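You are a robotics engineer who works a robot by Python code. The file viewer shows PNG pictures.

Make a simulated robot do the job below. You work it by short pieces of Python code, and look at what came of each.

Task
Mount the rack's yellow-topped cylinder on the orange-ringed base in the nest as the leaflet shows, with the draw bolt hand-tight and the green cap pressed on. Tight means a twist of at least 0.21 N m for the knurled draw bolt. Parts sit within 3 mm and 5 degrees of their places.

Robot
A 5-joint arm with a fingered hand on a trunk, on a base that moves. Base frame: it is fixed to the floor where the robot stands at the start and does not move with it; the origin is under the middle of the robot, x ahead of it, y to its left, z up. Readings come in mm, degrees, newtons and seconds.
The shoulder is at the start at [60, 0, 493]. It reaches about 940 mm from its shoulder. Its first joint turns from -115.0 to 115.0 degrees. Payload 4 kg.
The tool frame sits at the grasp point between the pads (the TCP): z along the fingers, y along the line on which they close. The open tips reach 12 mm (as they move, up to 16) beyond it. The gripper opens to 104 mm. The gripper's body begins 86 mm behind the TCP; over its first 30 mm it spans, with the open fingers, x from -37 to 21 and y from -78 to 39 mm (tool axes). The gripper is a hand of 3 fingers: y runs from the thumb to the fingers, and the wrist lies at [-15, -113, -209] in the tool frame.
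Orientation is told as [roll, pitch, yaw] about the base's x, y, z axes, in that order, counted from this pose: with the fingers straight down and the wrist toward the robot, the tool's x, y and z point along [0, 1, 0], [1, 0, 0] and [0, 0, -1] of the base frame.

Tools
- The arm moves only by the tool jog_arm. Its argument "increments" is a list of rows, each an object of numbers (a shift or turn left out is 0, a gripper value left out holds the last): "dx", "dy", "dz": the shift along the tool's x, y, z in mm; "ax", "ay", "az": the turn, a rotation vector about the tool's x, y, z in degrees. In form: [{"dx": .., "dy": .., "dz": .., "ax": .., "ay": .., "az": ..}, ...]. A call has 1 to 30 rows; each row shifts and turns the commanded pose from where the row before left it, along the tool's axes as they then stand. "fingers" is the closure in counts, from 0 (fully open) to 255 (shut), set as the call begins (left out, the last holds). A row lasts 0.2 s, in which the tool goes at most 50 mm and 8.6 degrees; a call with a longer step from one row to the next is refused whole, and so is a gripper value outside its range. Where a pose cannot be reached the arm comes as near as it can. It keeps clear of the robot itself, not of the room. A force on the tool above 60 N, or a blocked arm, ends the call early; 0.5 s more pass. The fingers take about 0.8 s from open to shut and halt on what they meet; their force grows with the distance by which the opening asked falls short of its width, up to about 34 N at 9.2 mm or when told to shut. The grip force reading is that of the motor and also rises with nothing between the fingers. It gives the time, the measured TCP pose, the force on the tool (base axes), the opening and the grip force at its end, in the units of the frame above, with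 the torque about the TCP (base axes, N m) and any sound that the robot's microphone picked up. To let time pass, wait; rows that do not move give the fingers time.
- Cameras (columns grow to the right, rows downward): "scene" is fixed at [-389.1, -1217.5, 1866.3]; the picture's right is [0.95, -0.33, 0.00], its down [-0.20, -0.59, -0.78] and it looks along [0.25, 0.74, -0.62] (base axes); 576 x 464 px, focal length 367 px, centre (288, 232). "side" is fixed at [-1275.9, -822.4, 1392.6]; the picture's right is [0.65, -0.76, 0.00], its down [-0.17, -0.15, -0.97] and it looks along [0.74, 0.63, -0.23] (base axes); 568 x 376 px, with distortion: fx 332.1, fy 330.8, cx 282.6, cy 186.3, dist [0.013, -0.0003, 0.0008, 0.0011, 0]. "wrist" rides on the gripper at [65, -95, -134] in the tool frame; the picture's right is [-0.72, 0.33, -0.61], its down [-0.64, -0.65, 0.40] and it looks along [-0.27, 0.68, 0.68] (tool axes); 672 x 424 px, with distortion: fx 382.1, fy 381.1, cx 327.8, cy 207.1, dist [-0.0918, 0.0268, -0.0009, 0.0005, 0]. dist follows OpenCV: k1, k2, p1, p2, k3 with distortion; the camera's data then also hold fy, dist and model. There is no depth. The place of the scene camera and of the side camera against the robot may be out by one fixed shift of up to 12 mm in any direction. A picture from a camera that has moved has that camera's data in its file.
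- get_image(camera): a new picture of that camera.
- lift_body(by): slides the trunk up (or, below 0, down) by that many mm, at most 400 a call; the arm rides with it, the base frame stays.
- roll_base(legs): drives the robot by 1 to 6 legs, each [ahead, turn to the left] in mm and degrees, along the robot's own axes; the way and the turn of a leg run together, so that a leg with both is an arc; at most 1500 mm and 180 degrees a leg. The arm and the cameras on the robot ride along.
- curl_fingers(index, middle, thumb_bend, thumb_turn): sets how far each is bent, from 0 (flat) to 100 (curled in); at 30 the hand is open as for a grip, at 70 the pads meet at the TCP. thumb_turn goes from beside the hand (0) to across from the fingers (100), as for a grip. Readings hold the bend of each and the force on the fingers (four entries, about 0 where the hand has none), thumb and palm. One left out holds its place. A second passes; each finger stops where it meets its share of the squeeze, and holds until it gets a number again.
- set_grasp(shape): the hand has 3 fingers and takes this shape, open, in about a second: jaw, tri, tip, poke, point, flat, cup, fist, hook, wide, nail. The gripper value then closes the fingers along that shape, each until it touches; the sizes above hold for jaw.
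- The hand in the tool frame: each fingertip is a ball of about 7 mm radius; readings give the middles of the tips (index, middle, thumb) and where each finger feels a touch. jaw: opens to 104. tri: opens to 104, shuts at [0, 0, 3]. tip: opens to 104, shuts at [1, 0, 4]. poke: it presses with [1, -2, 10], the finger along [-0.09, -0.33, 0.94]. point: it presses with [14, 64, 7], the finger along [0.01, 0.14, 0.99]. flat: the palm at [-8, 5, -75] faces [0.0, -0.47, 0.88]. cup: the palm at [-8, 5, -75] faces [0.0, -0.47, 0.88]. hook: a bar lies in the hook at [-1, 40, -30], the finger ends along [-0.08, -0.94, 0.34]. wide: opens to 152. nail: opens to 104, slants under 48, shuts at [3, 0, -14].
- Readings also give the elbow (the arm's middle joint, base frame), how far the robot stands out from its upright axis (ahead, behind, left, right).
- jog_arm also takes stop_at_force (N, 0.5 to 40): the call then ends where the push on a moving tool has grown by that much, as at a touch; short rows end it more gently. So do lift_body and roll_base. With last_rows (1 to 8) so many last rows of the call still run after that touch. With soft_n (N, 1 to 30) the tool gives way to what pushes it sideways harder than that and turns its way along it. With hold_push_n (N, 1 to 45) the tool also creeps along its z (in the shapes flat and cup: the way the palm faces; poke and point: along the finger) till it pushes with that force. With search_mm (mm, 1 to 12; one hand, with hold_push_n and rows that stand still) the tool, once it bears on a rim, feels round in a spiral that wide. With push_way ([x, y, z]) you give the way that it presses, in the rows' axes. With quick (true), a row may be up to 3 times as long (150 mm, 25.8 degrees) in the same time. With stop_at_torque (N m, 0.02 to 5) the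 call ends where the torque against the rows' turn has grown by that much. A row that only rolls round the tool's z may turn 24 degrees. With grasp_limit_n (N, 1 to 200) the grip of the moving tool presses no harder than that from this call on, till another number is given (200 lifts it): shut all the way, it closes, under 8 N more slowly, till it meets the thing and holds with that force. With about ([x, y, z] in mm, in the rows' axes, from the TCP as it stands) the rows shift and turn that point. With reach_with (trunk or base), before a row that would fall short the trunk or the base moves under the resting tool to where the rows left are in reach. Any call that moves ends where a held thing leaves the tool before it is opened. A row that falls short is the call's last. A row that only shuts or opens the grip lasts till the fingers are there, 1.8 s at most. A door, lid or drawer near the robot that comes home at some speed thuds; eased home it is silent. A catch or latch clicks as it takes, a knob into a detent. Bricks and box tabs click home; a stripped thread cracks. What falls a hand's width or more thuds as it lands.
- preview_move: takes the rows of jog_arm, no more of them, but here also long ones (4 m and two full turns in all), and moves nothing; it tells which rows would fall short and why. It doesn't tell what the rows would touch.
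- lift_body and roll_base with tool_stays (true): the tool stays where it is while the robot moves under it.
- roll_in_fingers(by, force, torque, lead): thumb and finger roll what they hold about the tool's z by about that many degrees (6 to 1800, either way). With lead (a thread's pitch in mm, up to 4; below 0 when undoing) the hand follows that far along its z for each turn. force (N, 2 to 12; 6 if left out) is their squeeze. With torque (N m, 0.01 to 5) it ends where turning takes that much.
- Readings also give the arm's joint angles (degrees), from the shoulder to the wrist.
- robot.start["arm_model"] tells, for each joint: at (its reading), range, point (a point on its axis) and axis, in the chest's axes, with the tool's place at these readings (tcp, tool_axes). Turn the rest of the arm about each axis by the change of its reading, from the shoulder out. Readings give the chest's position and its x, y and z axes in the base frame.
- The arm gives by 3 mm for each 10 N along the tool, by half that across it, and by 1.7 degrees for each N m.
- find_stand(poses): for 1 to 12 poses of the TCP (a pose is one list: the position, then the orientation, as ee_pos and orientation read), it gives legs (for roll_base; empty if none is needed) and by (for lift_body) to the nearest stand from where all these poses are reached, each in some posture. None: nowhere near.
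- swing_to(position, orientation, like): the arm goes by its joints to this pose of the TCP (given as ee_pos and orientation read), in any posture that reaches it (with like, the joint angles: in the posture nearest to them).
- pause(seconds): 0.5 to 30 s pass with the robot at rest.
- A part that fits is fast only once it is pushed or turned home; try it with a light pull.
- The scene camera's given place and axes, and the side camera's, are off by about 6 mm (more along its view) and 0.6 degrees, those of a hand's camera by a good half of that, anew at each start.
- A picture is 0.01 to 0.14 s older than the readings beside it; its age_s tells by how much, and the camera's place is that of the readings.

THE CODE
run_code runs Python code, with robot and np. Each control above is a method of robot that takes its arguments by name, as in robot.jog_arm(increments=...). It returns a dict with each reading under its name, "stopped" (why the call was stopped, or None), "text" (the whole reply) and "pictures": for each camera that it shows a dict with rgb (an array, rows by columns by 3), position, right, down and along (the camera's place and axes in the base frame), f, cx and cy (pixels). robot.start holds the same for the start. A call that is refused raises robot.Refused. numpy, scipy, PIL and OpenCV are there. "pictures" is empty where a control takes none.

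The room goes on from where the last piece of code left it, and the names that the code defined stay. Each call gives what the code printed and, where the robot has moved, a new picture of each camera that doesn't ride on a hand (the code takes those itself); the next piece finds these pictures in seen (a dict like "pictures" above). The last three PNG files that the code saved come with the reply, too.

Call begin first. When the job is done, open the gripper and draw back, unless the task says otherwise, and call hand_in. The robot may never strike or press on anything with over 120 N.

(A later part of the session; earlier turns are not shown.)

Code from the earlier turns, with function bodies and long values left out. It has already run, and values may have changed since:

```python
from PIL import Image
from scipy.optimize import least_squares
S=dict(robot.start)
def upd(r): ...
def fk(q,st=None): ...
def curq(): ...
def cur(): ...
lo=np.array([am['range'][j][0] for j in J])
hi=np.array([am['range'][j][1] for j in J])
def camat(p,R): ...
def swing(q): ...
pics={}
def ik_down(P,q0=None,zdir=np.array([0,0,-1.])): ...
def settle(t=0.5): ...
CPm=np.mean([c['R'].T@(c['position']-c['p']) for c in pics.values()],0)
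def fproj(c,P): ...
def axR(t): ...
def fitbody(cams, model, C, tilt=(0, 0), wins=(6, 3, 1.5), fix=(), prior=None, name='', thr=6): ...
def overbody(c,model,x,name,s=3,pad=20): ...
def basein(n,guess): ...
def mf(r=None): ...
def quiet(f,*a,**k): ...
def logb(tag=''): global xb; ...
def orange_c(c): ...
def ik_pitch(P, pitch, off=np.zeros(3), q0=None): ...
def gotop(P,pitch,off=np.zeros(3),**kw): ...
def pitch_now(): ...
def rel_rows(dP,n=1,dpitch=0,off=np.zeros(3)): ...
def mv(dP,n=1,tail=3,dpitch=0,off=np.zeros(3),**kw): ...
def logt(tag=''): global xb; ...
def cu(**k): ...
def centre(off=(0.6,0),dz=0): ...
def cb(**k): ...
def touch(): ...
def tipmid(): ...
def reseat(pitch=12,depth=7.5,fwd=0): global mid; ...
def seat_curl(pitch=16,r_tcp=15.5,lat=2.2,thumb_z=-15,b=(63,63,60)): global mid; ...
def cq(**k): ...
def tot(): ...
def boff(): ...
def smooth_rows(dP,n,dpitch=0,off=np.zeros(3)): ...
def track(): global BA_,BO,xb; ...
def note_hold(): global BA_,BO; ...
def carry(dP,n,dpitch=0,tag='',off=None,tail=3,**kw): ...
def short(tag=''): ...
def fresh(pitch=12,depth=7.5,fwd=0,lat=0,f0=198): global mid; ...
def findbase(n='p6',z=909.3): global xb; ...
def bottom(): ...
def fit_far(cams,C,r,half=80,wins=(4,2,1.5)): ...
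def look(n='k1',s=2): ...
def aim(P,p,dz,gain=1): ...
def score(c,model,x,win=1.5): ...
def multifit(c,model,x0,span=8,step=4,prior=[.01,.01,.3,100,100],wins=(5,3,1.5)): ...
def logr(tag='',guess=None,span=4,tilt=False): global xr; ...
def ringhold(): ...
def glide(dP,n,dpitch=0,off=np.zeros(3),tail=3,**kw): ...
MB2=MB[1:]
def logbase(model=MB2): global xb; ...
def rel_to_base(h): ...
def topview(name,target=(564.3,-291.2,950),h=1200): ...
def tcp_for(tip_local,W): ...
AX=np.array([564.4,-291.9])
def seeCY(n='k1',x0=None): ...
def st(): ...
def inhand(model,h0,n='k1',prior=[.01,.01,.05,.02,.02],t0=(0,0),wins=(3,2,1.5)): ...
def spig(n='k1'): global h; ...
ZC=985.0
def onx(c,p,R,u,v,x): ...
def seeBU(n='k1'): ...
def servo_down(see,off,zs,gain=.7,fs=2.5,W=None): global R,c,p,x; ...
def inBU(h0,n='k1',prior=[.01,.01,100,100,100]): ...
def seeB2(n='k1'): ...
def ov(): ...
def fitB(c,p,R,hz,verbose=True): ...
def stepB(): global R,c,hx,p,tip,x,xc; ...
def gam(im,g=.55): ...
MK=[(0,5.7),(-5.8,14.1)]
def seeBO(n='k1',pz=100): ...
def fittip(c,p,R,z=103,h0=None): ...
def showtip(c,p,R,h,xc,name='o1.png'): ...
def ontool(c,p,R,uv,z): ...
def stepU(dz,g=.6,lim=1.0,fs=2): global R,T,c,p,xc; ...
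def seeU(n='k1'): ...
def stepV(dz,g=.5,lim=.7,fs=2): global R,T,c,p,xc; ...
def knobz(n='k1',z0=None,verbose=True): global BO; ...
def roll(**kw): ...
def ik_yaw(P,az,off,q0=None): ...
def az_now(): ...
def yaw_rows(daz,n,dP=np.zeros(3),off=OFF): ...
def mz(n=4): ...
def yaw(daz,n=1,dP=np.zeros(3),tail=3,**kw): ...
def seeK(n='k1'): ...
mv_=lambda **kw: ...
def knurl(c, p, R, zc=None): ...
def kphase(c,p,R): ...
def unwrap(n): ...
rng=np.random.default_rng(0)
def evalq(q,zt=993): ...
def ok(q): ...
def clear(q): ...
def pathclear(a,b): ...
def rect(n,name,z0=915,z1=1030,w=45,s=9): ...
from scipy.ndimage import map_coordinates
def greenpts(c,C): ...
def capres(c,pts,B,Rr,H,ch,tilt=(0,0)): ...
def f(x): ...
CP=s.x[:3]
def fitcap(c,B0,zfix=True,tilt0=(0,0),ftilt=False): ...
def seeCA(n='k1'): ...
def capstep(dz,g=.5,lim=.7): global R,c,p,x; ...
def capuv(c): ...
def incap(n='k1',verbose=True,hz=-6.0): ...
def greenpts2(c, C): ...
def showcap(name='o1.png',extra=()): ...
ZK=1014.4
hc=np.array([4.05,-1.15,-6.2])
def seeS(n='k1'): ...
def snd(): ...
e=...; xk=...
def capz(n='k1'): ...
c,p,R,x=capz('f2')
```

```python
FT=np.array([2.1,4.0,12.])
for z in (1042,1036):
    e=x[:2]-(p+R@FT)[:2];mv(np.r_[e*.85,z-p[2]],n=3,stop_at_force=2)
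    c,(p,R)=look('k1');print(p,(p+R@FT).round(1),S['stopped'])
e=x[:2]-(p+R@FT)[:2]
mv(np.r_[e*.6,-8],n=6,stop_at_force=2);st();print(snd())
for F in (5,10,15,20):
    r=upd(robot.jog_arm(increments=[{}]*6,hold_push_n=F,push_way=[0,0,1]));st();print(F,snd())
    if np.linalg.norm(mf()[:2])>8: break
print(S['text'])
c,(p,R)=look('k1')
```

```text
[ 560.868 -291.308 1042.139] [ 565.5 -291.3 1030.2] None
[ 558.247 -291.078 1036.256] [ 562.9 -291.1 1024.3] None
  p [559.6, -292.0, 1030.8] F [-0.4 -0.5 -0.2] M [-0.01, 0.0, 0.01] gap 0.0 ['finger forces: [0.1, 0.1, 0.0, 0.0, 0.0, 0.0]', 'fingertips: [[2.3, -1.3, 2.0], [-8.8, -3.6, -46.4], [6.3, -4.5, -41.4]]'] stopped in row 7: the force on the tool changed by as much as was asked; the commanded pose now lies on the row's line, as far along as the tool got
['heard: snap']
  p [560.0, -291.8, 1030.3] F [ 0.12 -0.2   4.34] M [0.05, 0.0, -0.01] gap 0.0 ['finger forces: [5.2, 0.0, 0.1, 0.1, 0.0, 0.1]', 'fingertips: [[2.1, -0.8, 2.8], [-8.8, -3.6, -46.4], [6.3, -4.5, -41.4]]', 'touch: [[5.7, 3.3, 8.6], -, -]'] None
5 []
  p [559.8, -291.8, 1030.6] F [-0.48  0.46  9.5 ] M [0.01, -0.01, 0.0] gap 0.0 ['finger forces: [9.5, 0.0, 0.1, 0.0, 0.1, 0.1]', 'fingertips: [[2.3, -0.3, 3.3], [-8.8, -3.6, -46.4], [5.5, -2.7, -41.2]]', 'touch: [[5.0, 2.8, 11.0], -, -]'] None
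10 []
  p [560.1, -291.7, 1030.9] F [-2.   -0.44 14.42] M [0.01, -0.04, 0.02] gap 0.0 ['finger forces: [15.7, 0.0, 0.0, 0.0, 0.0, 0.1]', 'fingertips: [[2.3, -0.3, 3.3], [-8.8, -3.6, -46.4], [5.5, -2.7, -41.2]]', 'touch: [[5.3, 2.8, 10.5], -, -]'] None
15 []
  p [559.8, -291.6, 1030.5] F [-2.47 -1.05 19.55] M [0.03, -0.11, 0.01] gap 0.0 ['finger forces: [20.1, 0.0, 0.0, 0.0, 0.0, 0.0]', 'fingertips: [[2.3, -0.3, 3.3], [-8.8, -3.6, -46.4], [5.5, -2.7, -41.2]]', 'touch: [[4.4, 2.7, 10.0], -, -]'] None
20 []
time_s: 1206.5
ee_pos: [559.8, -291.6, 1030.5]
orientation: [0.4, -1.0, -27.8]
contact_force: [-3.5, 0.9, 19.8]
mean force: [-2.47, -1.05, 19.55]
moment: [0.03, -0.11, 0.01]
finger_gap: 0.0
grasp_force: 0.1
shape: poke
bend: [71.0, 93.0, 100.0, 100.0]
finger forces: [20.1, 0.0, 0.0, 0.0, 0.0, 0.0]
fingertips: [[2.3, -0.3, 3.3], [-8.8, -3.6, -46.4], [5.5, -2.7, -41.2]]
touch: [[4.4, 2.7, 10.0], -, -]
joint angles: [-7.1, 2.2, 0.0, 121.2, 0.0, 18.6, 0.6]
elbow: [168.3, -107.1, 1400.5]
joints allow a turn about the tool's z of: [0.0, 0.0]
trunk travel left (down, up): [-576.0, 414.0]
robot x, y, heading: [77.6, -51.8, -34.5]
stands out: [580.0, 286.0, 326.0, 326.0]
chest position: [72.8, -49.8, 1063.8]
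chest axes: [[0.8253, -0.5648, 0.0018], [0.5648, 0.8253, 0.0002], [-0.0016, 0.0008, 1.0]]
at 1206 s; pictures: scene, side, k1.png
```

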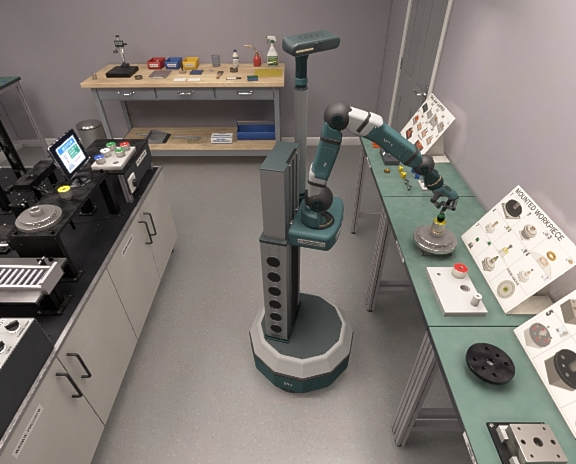

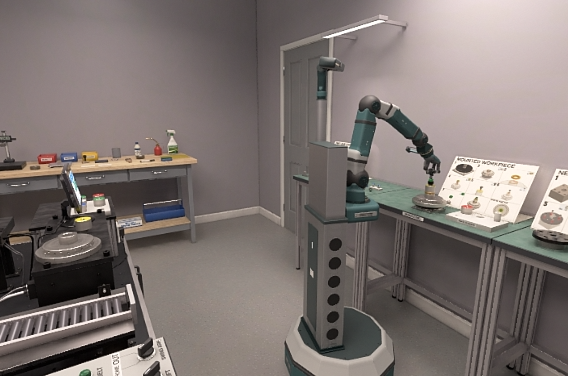

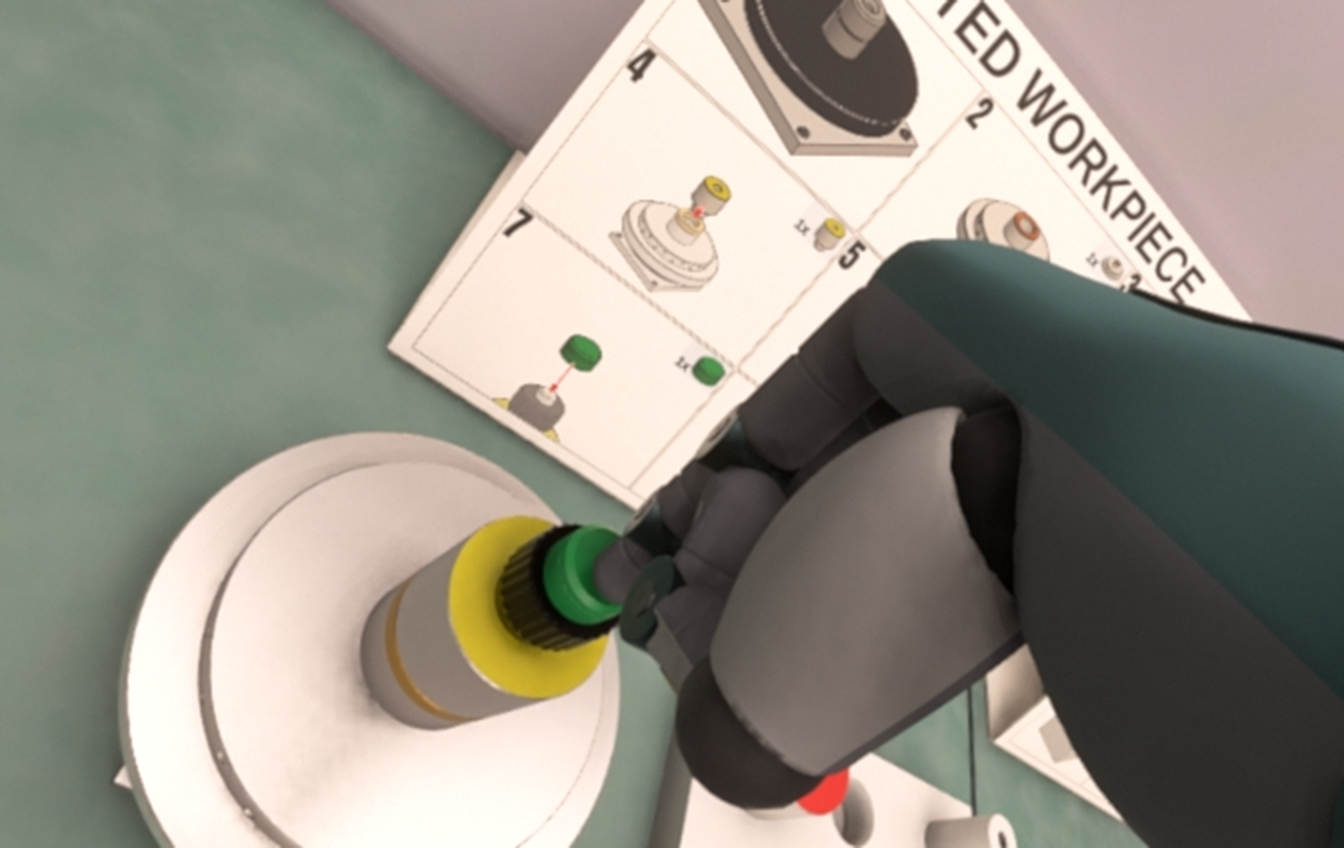

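```python
glide([0,0,38],8);st();print(snd())
c,p,R,x=capz('f3')
r=upd(robot.set_grasp(shape='nail'));mv_(fingers=165,grasp_limit_n=3);print(snd())
c,p,R,x=capz('k1')
for z in (1030,1015,1007,1003.5):
    e=x[:2]-(p+R@np.array([2.6,-1,-14]))[:2];mv(np.r_[e*.7,z-p[2]],n=max(1,int(abs(z-p[2])/5)),stop_at_force=2);s=S['stopped']
    c,p,R,x=capz('k1')
    if s: print(s);break
st();print(((x-p)@R).round(1))
```

```text
p [560.9, -291.5, 1058.6] F [ 0.05 -0.19 -0.35] M [0.0, 0.03, -0.01] gap 0.0 ['finger forces: [0.0, 0.0, 0.1, 0.1, 0.1, 0.1]', 'fingertips: [[2.2, 1.9, 3.0], [-8.8, -3.6, -46.4], [5.5, -2.7, -41.2]]'] None
[]
p [ 560.7 -291.8 1059. ] axis [ 564.2 -290.6] [ 564.2 -289.8] cap underside z, side [1008.58   -0.09] mad 0.11 120
[]
p [ 560.6 -291.8 1058.8] axis [ 564.1 -290.6] [ 564.  -289.8] cap underside z, side [1008.45   -0.16] mad 0.13 120
p [ 562.2 -293.6 1030.1] axis [ 563.9 -291.6] [ 563.9 -290.7] cap underside z, side [1008.45   -0.22] mad 0.13 120
p [ 563.7 -295.  1014.1] axis [ 564.5 -291.7] [ 564.3 -290.8] cap underside z, side [1007.9    -0.16] mad 0.23 120
p [ 563.9 -295.4 1007.3] axis [ 564.8 -292.7] [ 564.7 -291.9] cap underside z, side [1008.26   -0.28] mad 0.17 120
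p [ 562.3 -294.3 1004.4] axis [ 563.3 -292. ] [ 563.1 -291.6] cap underside z, side [1008.32   -0.22] mad 0.17 120
  p [562.0, -294.9, 1004.8] F [ 0.11  0.25 -0.08] M [0.0, 0.02, 0.02] gap 36.0 ['finger forces: [0.0, 0.0, 0.1, 0.0, 0.1, 0.0]', 'fingertips: [[1.9, 24.9, -13.7], [-9.1, -4.5, -46.7], [0.9, -26.1, -14.3]]'] None
[  2.6  -0.  -14.9]
at 1217 s; pictures: scene, side, f3.png, k1.png
```

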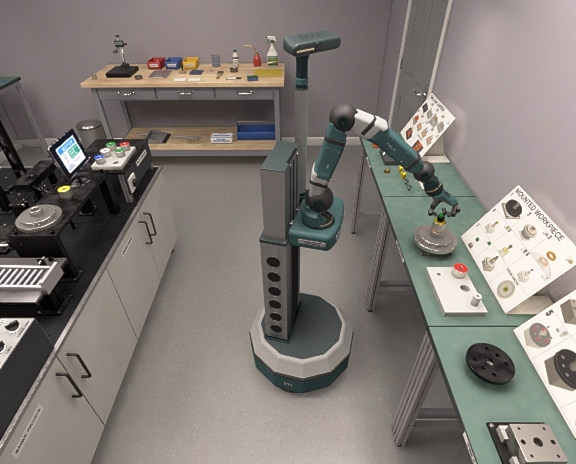

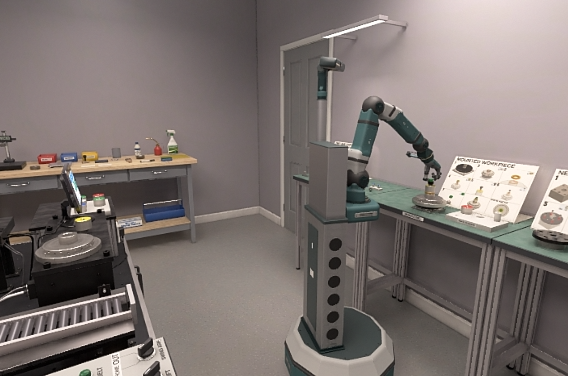

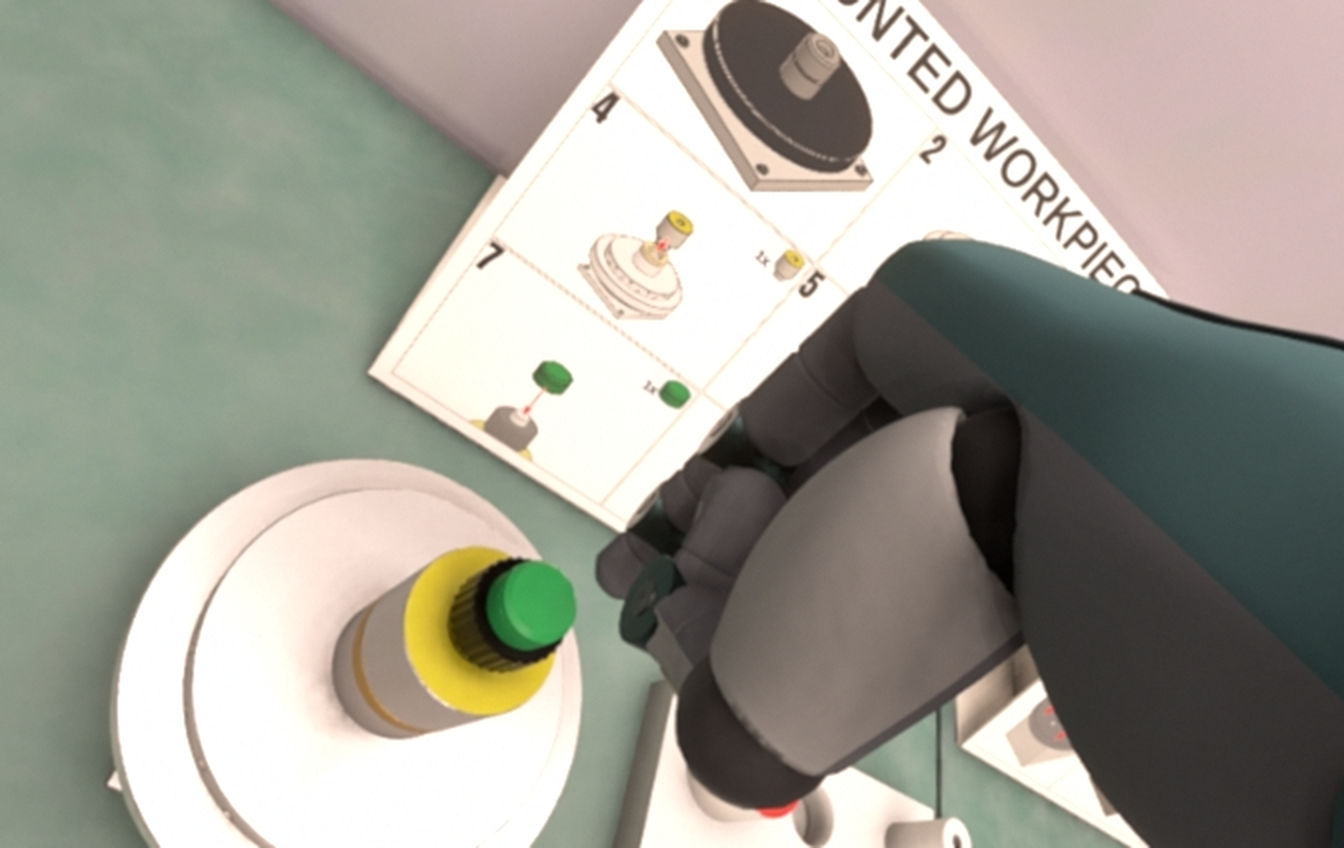

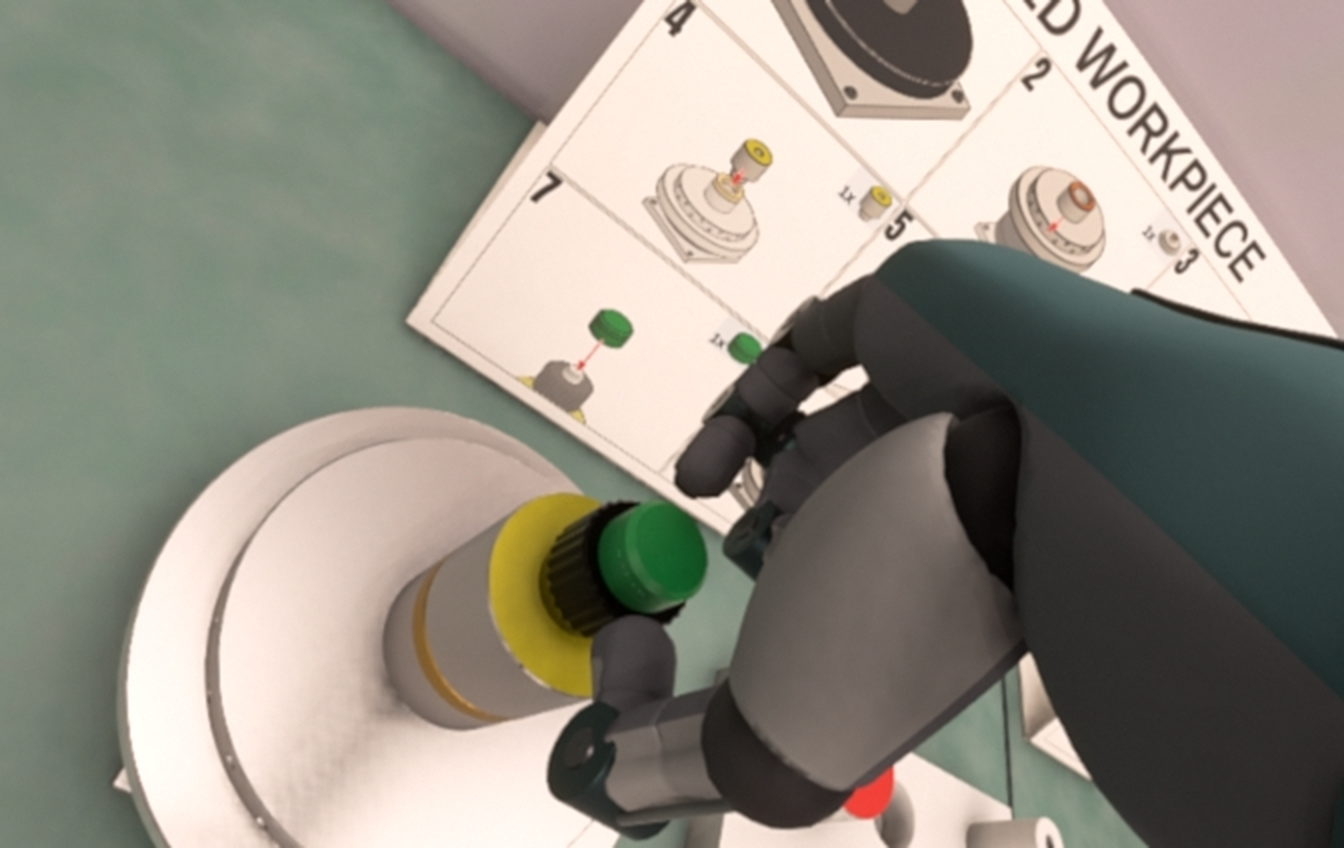

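```python
for i in range(4):
    if p[2]<1003: break
    mv([0,0,-1.0],stop_at_force=2);c,p,R,x=capz('k1')
mv_(fingers=255,grasp_limit_n=3);settle();st();print(snd())
for i in range(5):
    mv([0,0,0.8],tail=4);st();print(snd());c,p,R,x=capz('k1')
    if mf()[2]<-0.9 or p[2]>1004.5 or S['stopped']: break
print(mz(3))
mv_(fingers=160);st();print(snd());c,p,R,x=capz('k1')
```

```text
p [ 563.3 -294.2 1002.7] axis [ 564.  -291.6] [ 563.8 -290.9] cap underside z, side [1008.26   -0.23] mad 0.23 120
  p [564.0, -294.6, 1003.0] F [ 0.88 -1.71 -0.04] M [0.04, 0.03, 0.0] gap 17.5 ['finger forces: [4.1, 0.0, 0.0, 0.0, 2.5, 0.0]', 'fingertips: [[2.8, 15.2, -13.5], [-9.3, -3.5, -53.3], [1.3, -18.5, -14.3]]', 'touch: [[3.9, 10.3, -13.1], -, [2.8, -12.2, -15.5]]'] None
[]
  p [564.4, -293.9, 1003.0] F [-0.1  -2.05 -0.24] M [0.04, 0.0, -0.04] gap 17.4 ['finger forces: [3.6, 0.1, 0.0, 0.0, 2.8, 0.0]', 'fingertips: [[2.8, 15.2, -13.5], [-9.3, -3.5, -53.3], [1.3, -18.5, -14.3]]', 'touch: [[3.5, 9.6, -12.4], -, [2.0, -11.6, -14.8]]'] None
[]
p [ 564.8 -293.9 1003. ] axis [ 564.7 -291.7] [ 564.5 -290.9] cap underside z, side [1008.06   -0.18] mad 0.24 120
  p [564.6, -294.1, 1003.4] F [-0.9  -2.08 -0.62] M [0.04, -0.05, 0.0] gap 17.4 ['finger forces: [3.4, 0.0, 0.0, 0.0, 3.0, 0.0]', 'fingertips: [[2.8, 15.2, -13.5], [-9.3, -3.5, -53.3], [2.1, -18.7, -15.3]]', 'touch: [[3.5, 9.9, -12.7], -, [2.1, -12.6, -15.0]]'] None
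[]
p [ 564.9 -294.  1003.4] axis [ 564.7 -291.7] [ 564.5 -290.9] cap underside z, side [1008.1    -0.16] mad 0.26 120
  p [564.6, -292.7, 1005.2] F [-0.66 -1.3  -1.41] M [0.0, 0.03, -0.02] gap 16.7 ['finger forces: [3.1, 0.0, 0.0, 0.0, 2.8, 0.0]', 'fingertips: [[2.8, 15.2, -13.5], [-9.3, -3.5, -53.3], [2.4, -18.6, -15.1]]', 'touch: [[3.1, 9.5, -12.7], -, [2.6, -13.8, -13.9]]'] None
[]
p [ 564.2 -293.7 1005.1] axis [ 564.  -291.6] [ 564.  -290.7] cap underside z, side [1008.3    -0.18] mad 0.17 106
(array([ 0.033, -0.01 ,  0.003]), array([-0.487, -0.987, -1.01 ]))
  p [564.8, -293.8, 1006.4] F [-0.26 -0.09 -0.45] M [0.02, -0.04, -0.02] gap 40.0 ['finger forces: [0.0, 0.0, 0.0, 0.0, 0.0, 0.0]', 'fingertips: [[1.9, 26.2, -13.9], [-9.5, -3.6, -47.6], [1.9, -28.1, -14.6]]'] None
[]
p [ 564.6 -293.5 1005.8] axis [ 564.5 -291.4] [ 564.4 -290.7] cap underside z, side [1008.26   -0.16] mad 0.19 120
at 1227 s; pictures: scene, side, k1.png
```

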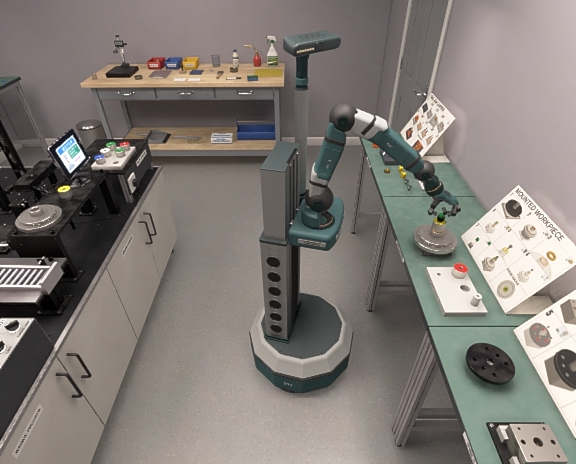

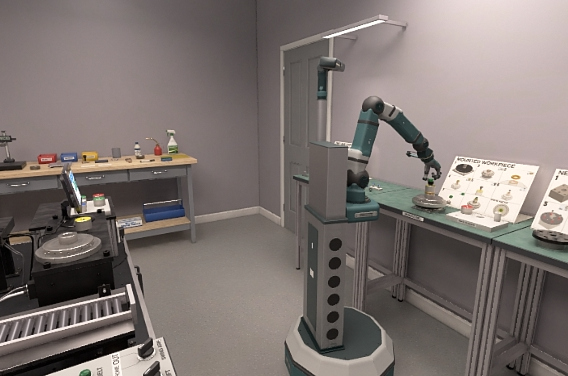

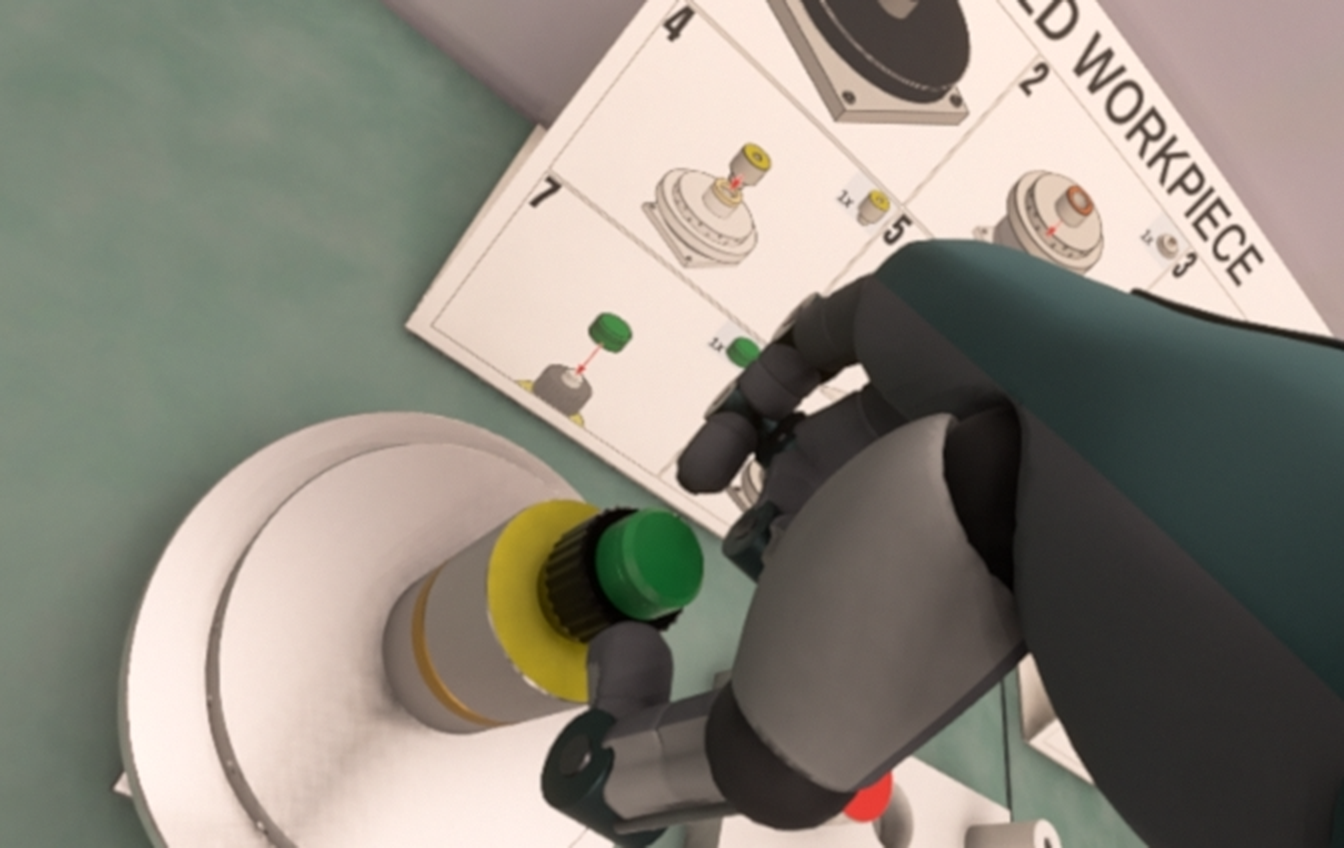

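```python
glide([0,0,90],8);print(snd())
c1,p,R,x=capz('z1')
c=topview('z2',target=(564.3,-291.2,1020),h=1275)
xb=fitbody([c],MB2,[564.4,-291.8,943.3],prior=[.01,.01,100,100,100],name='base')
xc=fitbody([c],[(0,24.7)],np.r_[AX,985],prior=[.01,.01,100,100,100],name='cyl',wins=(3,2,1.5))
xk=fitbody([c],[(0,14.1)],np.r_[xc[:2],1008.5],prior=[.01,.01,100,100,100],name='knob',wins=(2,1.5,1))
xp=fitbody([c],[(0,11.1)],np.r_[xc[:2],1017.5],prior=[.01,.01,100,100,100],name='cap',wins=(2,1.5,1))
# a side view with the whole stack in the picture
def ok2(q):
    if np.any(q<lo+4) or np.any(q>hi-4): return None
    e=evalq(q,955)
    if e is None: return None
    uv,el,dist,low,cl,lf=e
    if 150<uv[0]<230 and 130<uv[1]<250 and dist<330 and low>965 and clear(q)[1]>45 and lf>60: return el+dist*.02,e
cand=[]
for i in range(25000):
    q=np.array([rng.uniform(-30,25),rng.uniform(-14,30),rng.uniform(110,143),rng.uniform(-70,30),rng.uniform(-120,60)]);o=ok2(q)
    if o: cand.append((o[0],q,o[1]))
cand.sort(key=lambda t:t[0]);out2=[]
for s,q,e in cand[:3]:
    for i in range(1500):
        q2=q+rng.normal(size=5)*rng.choice([.5,2,5]);o=ok2(q2)
        if o and o[0]<s: s,q,e=o[0],q2,o[1]
    out2.append((s,q,e));print(q.round(0),[np.round(v) for v in e],fk(q)[0].round(0),camat(*fk(q))['position'].round(0))
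```

```text
[]
p [ 563.5 -294.  1095. ] axis [ 563.8 -290.6] [ 563.7 -289.8] cap underside z, side [1008.03   -0.17] mad 0.22 120
[ 566.174 -276.099 1274.251] (np.float64(1230.1877043850498), np.float64(264.7249468761942))
base [ 563.48 -292.29  943.3    -0.      0.  ] n 119 mad 0.42
cyl [ 563.63 -291.38  985.      0.      0.  ] n 66 mad 0.16
knob [ 563.99 -291.75 1008.5    -0.     -0.  ] n 57 mad 0.14
cap [ 562.59 -293.37 1017.5    -0.     -0.  ] n 50 mad 0.29
at 1233 s; pictures: scene, side, z1.png, z2.png
```

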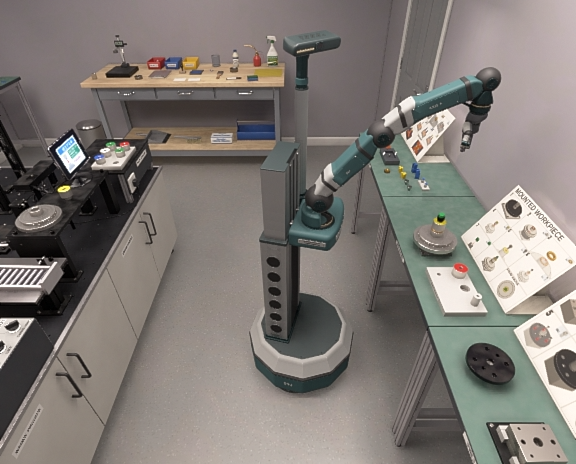

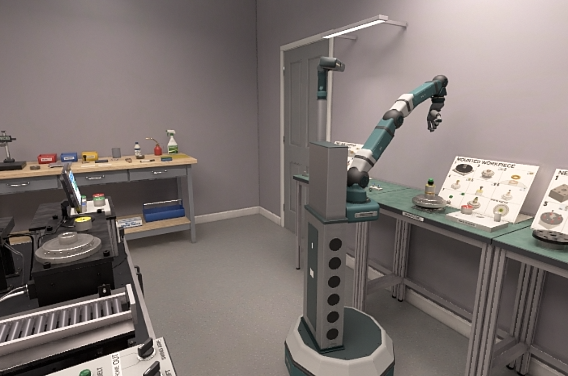

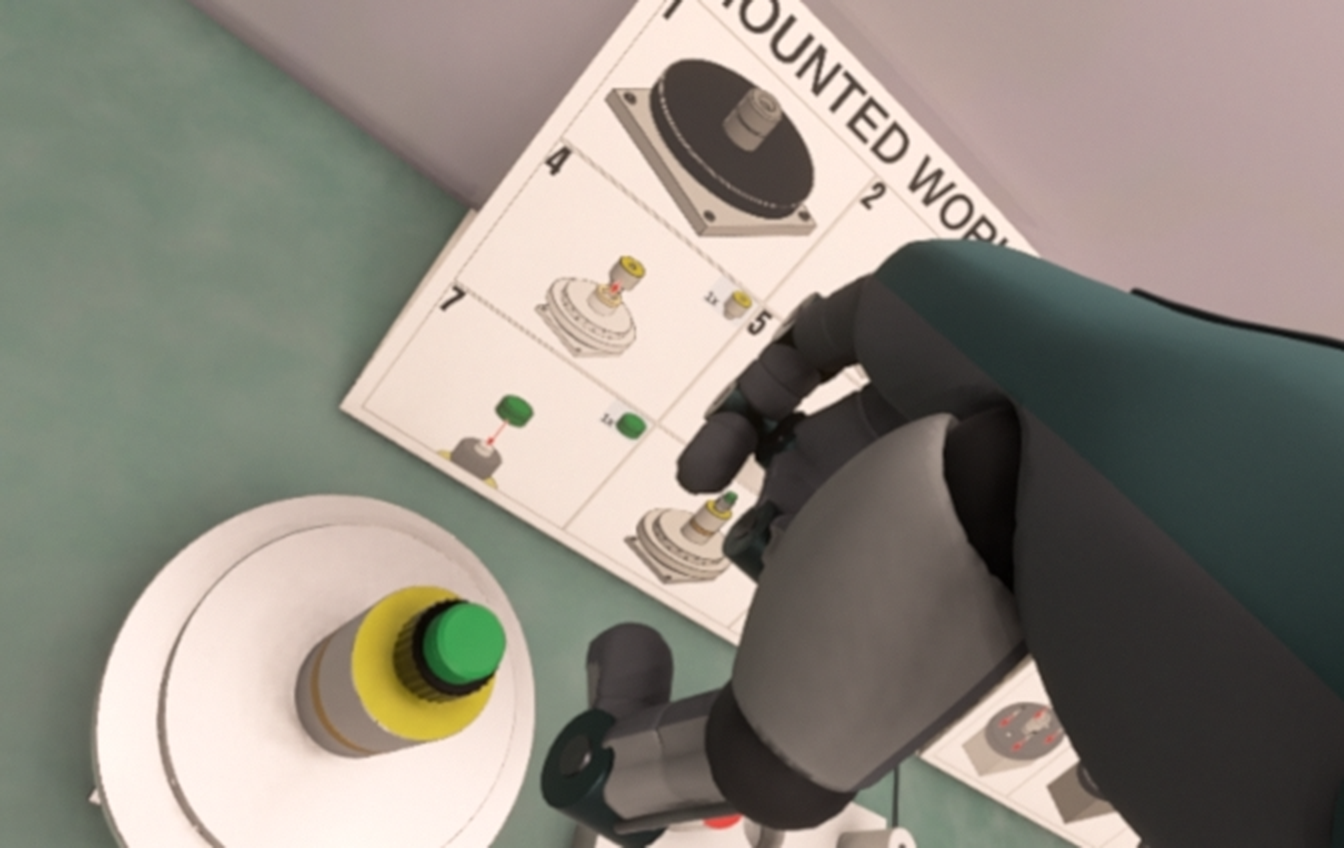

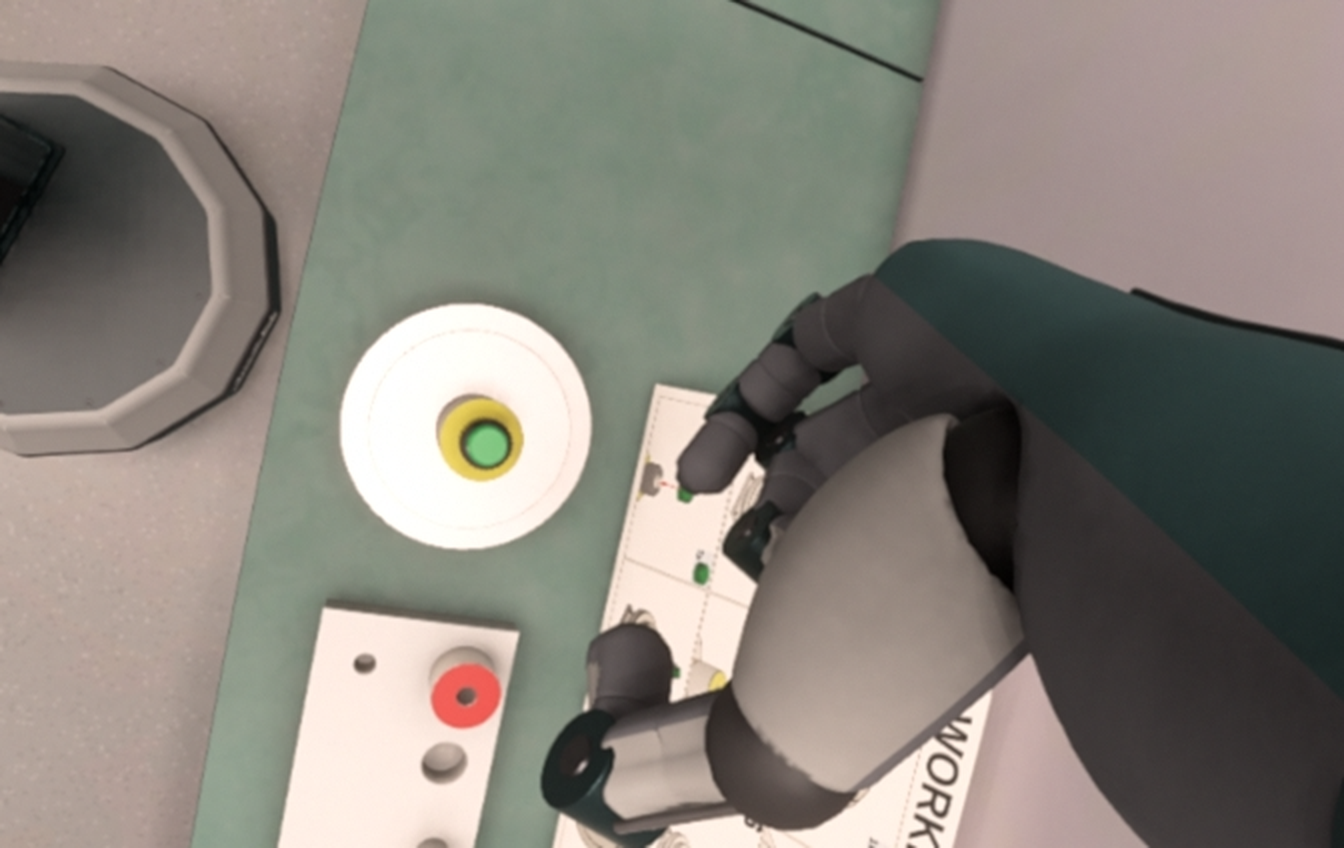

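```python
print(CP,CPm); print(S['stopped'],S['ee_pos'],mf(),snd())
CAPP=CP.copy();CP=np.array(CPm,float)
print(camat(*cur())['position'],pics['z2']['position'])
```

```text
[11.094 11.691  2.463] [  65.774  -94.497 -134.736]
None [567.3, -289.0, 1283.3] [ 0.46 -0.14  0.63] []
[ 522.433 -234.975 1446.02 ] [ 523.8 -236.  1446.1]
at 1233 s; pictures: none, as the robot has not moved
```

```python
def ok2(q):
    if np.any(q<lo+4) or np.any(q>hi-4): return None
    e=evalq(q,965)
    if e is None: return None
    uv,el,dist,low,cl,lf=e
    if 130<uv[0]<230 and 100<uv[1]<250 and dist<330 and low>960 and clear(q)[1]>45 and lf>60: return el+dist*.02,e
cand=[]
for i in range(25000):
    q=np.array([rng.uniform(-30,25),rng.uniform(-14,30),rng.uniform(110,143),rng.uniform(-70,30),rng.uniform(-120,60)]);o=ok2(q)
    if o: cand.append((o[0],q,o[1]))
cand.sort(key=lambda t:t[0]);out2=[]
for s,q,e in cand[:4]:
    for i in range(1500):
        q2=q+rng.normal(size=5)*rng.choice([.5,2,5]);o=ok2(q2)
        if o and o[0]<s: s,q,e=o[0],q2,o[1]
    out2.append((s,q,e));print(q.round(0),[np.round(v) for v in e],fk(q)[0].round(0),camat(*fk(q))['position'].round(0))
out2=[t for t in out2 if t[1][4]>-70] or out2
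qs=min(out2,key=lambda t:t[0])[1];qm=qs+[2,-12,-5,0,0];qm=np.clip(qm,lo+3,hi-3)
q1=ik_down(np.array([480,-400,1150.]))
pc=[pathclear(curq(),q1),pathclear(q1,qm),pathclear(qm,qs)];print(pc)
assert all(a[1]>35 and a[0]>950 for a in pc)
for q in (q1,qm,qs): quiet(swing,q);print(S['stopped'],snd())
settle();c,(p,R)=look('z3');rect('z3','o1.png',z0=860,z1=1030,w=70,s=6)
```

```text
[ -19.  -13.  143.   -3. -100.] [array([180., 249.]), np.float64(32.0), np.float64(254.0), np.float64(1005.0), np.float64(48.0), np.float64(227.0)] [ 538. -234. 1052.] [ 371. -195. 1099.]
[ -18.  -14.  143.    3. -109.] [array([223., 250.]), np.float64(33.0), np.float64(265.0), np.float64(992.0), np.float64(49.0), np.float64(235.0)] [ 520. -243. 1045.] [ 358. -211. 1109.]
[-16. -14. 140.   3. -83.] [array([212., 250.]), np.float64(33.0), np.float64(266.0), np.float64(1020.0), np.float64(48.0), np.float64(230.0)] [ 524. -251. 1057.] [ 369. -185. 1111.]
[ -0. -14. 139.  -4. -51.] [array([159., 101.]), np.float64(38.0), np.float64(256.0), np.float64(1052.0), np.float64(51.0), np.float64(238.0)] [ 487. -351. 1077.] [ 376. -220. 1122.]
[array([1150.,  153.,  241.]), array([1099.,  108.,  243.]), array([1052.,   46.,  238.])]
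None []
None []
None []
at 1238 s; pictures: scene, side, z3.png, o1.png
```

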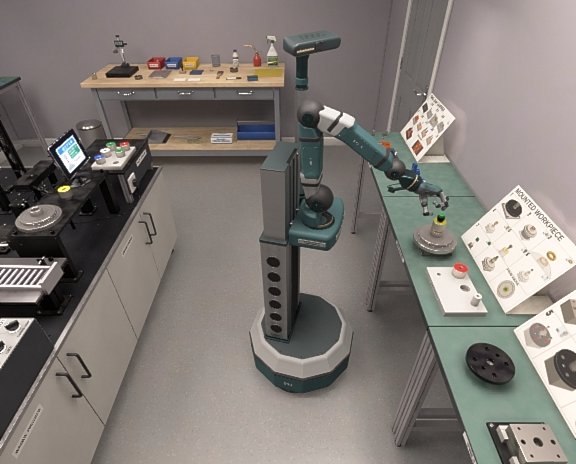

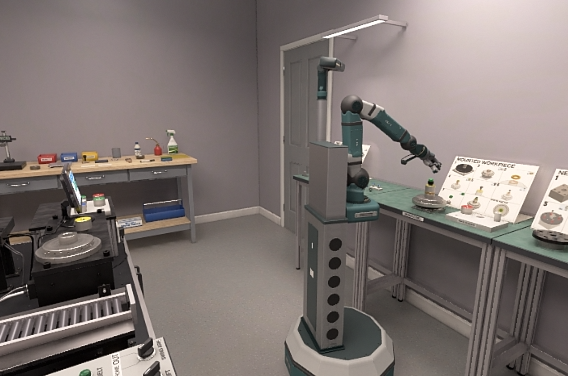

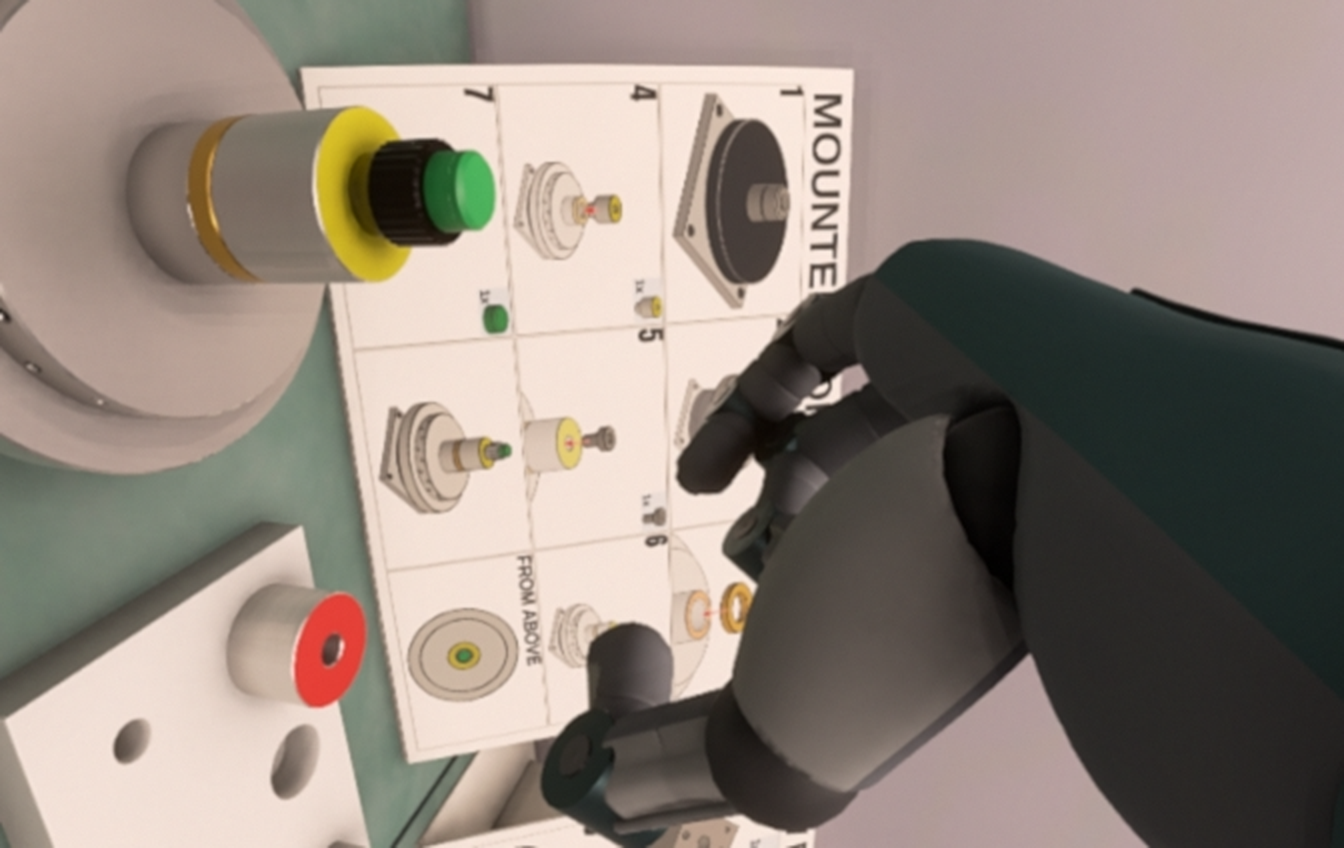

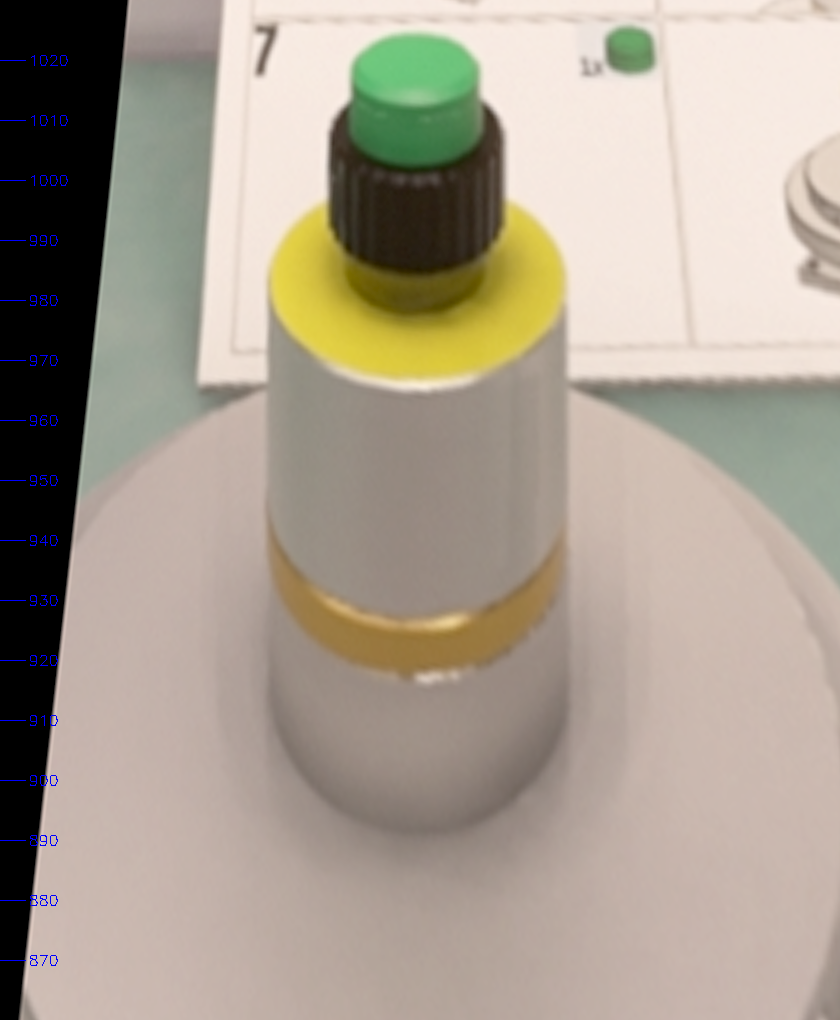

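```python
quiet(swing,qm);quiet(swing,ik_down(np.array([440,-330,1220.])))
r=upd(robot.set_grasp(shape='jaw'));mv_(fingers=0,grasp_limit_n=200);settle(2);st();print(snd())
a=robot.start['pictures']['scene']['rgb'];b=robot.get_image(camera='scene')['pictures']['scene']['rgb']
Image.fromarray(np.hstack([a[90:464,340:576],b[90:464,340:576]])).resize((472*3,374*3),Image.BICUBIC).save('o1.png')
```

```text
p [438.8, -330.9, 1220.0] F [ 0.23 -0.11  0.  ] M [-0.01, -0.03, 0.0] gap 102.8 ['finger forces: [0.0, 0.0, 0.1, 0.0, 0.0, 0.1]', 'fingertips: [[6.7, 56.9, 2.8], [-10.4, 59.1, 3.9], [0.2, -60.0, 2.2]]'] None
[]
at 1245 s; pictures: scene, side, o1.png
```

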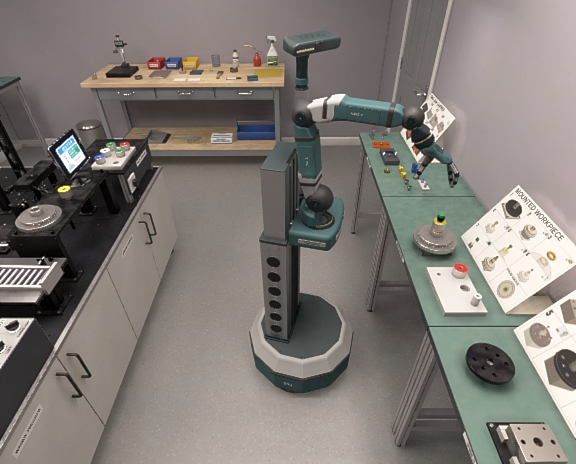

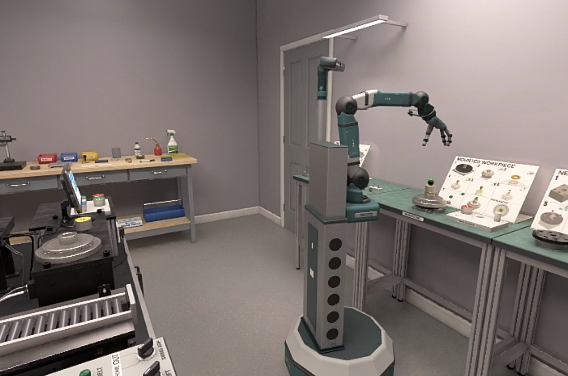

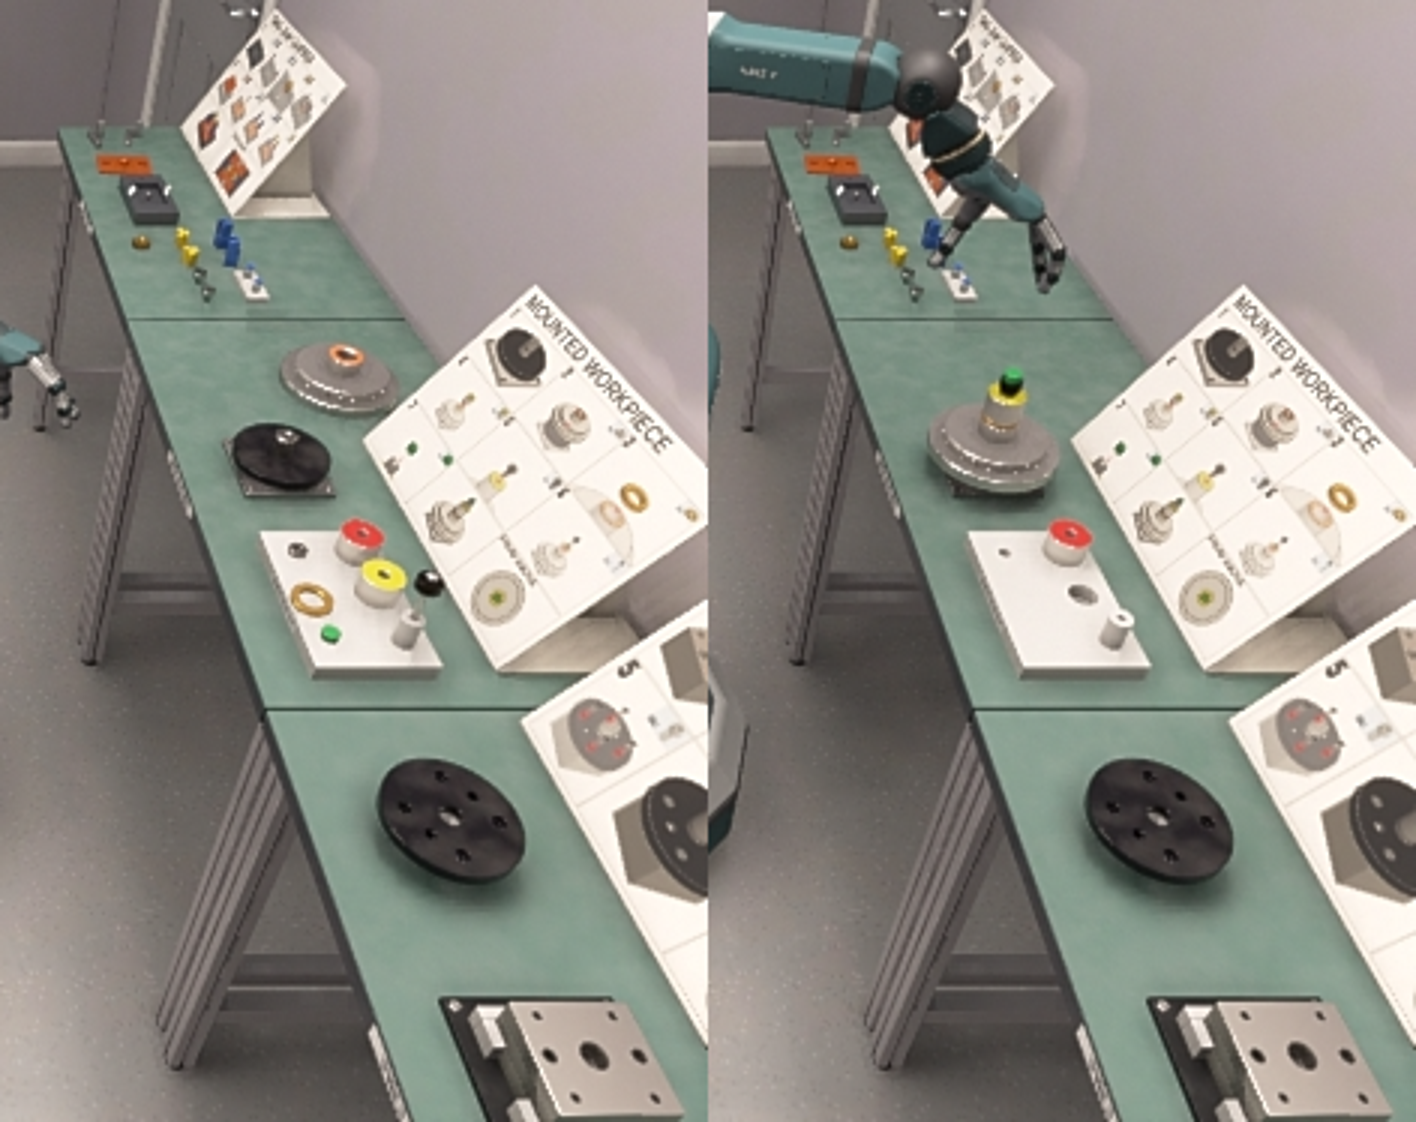

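Request:
hand_in()

```text
Handed in.
```

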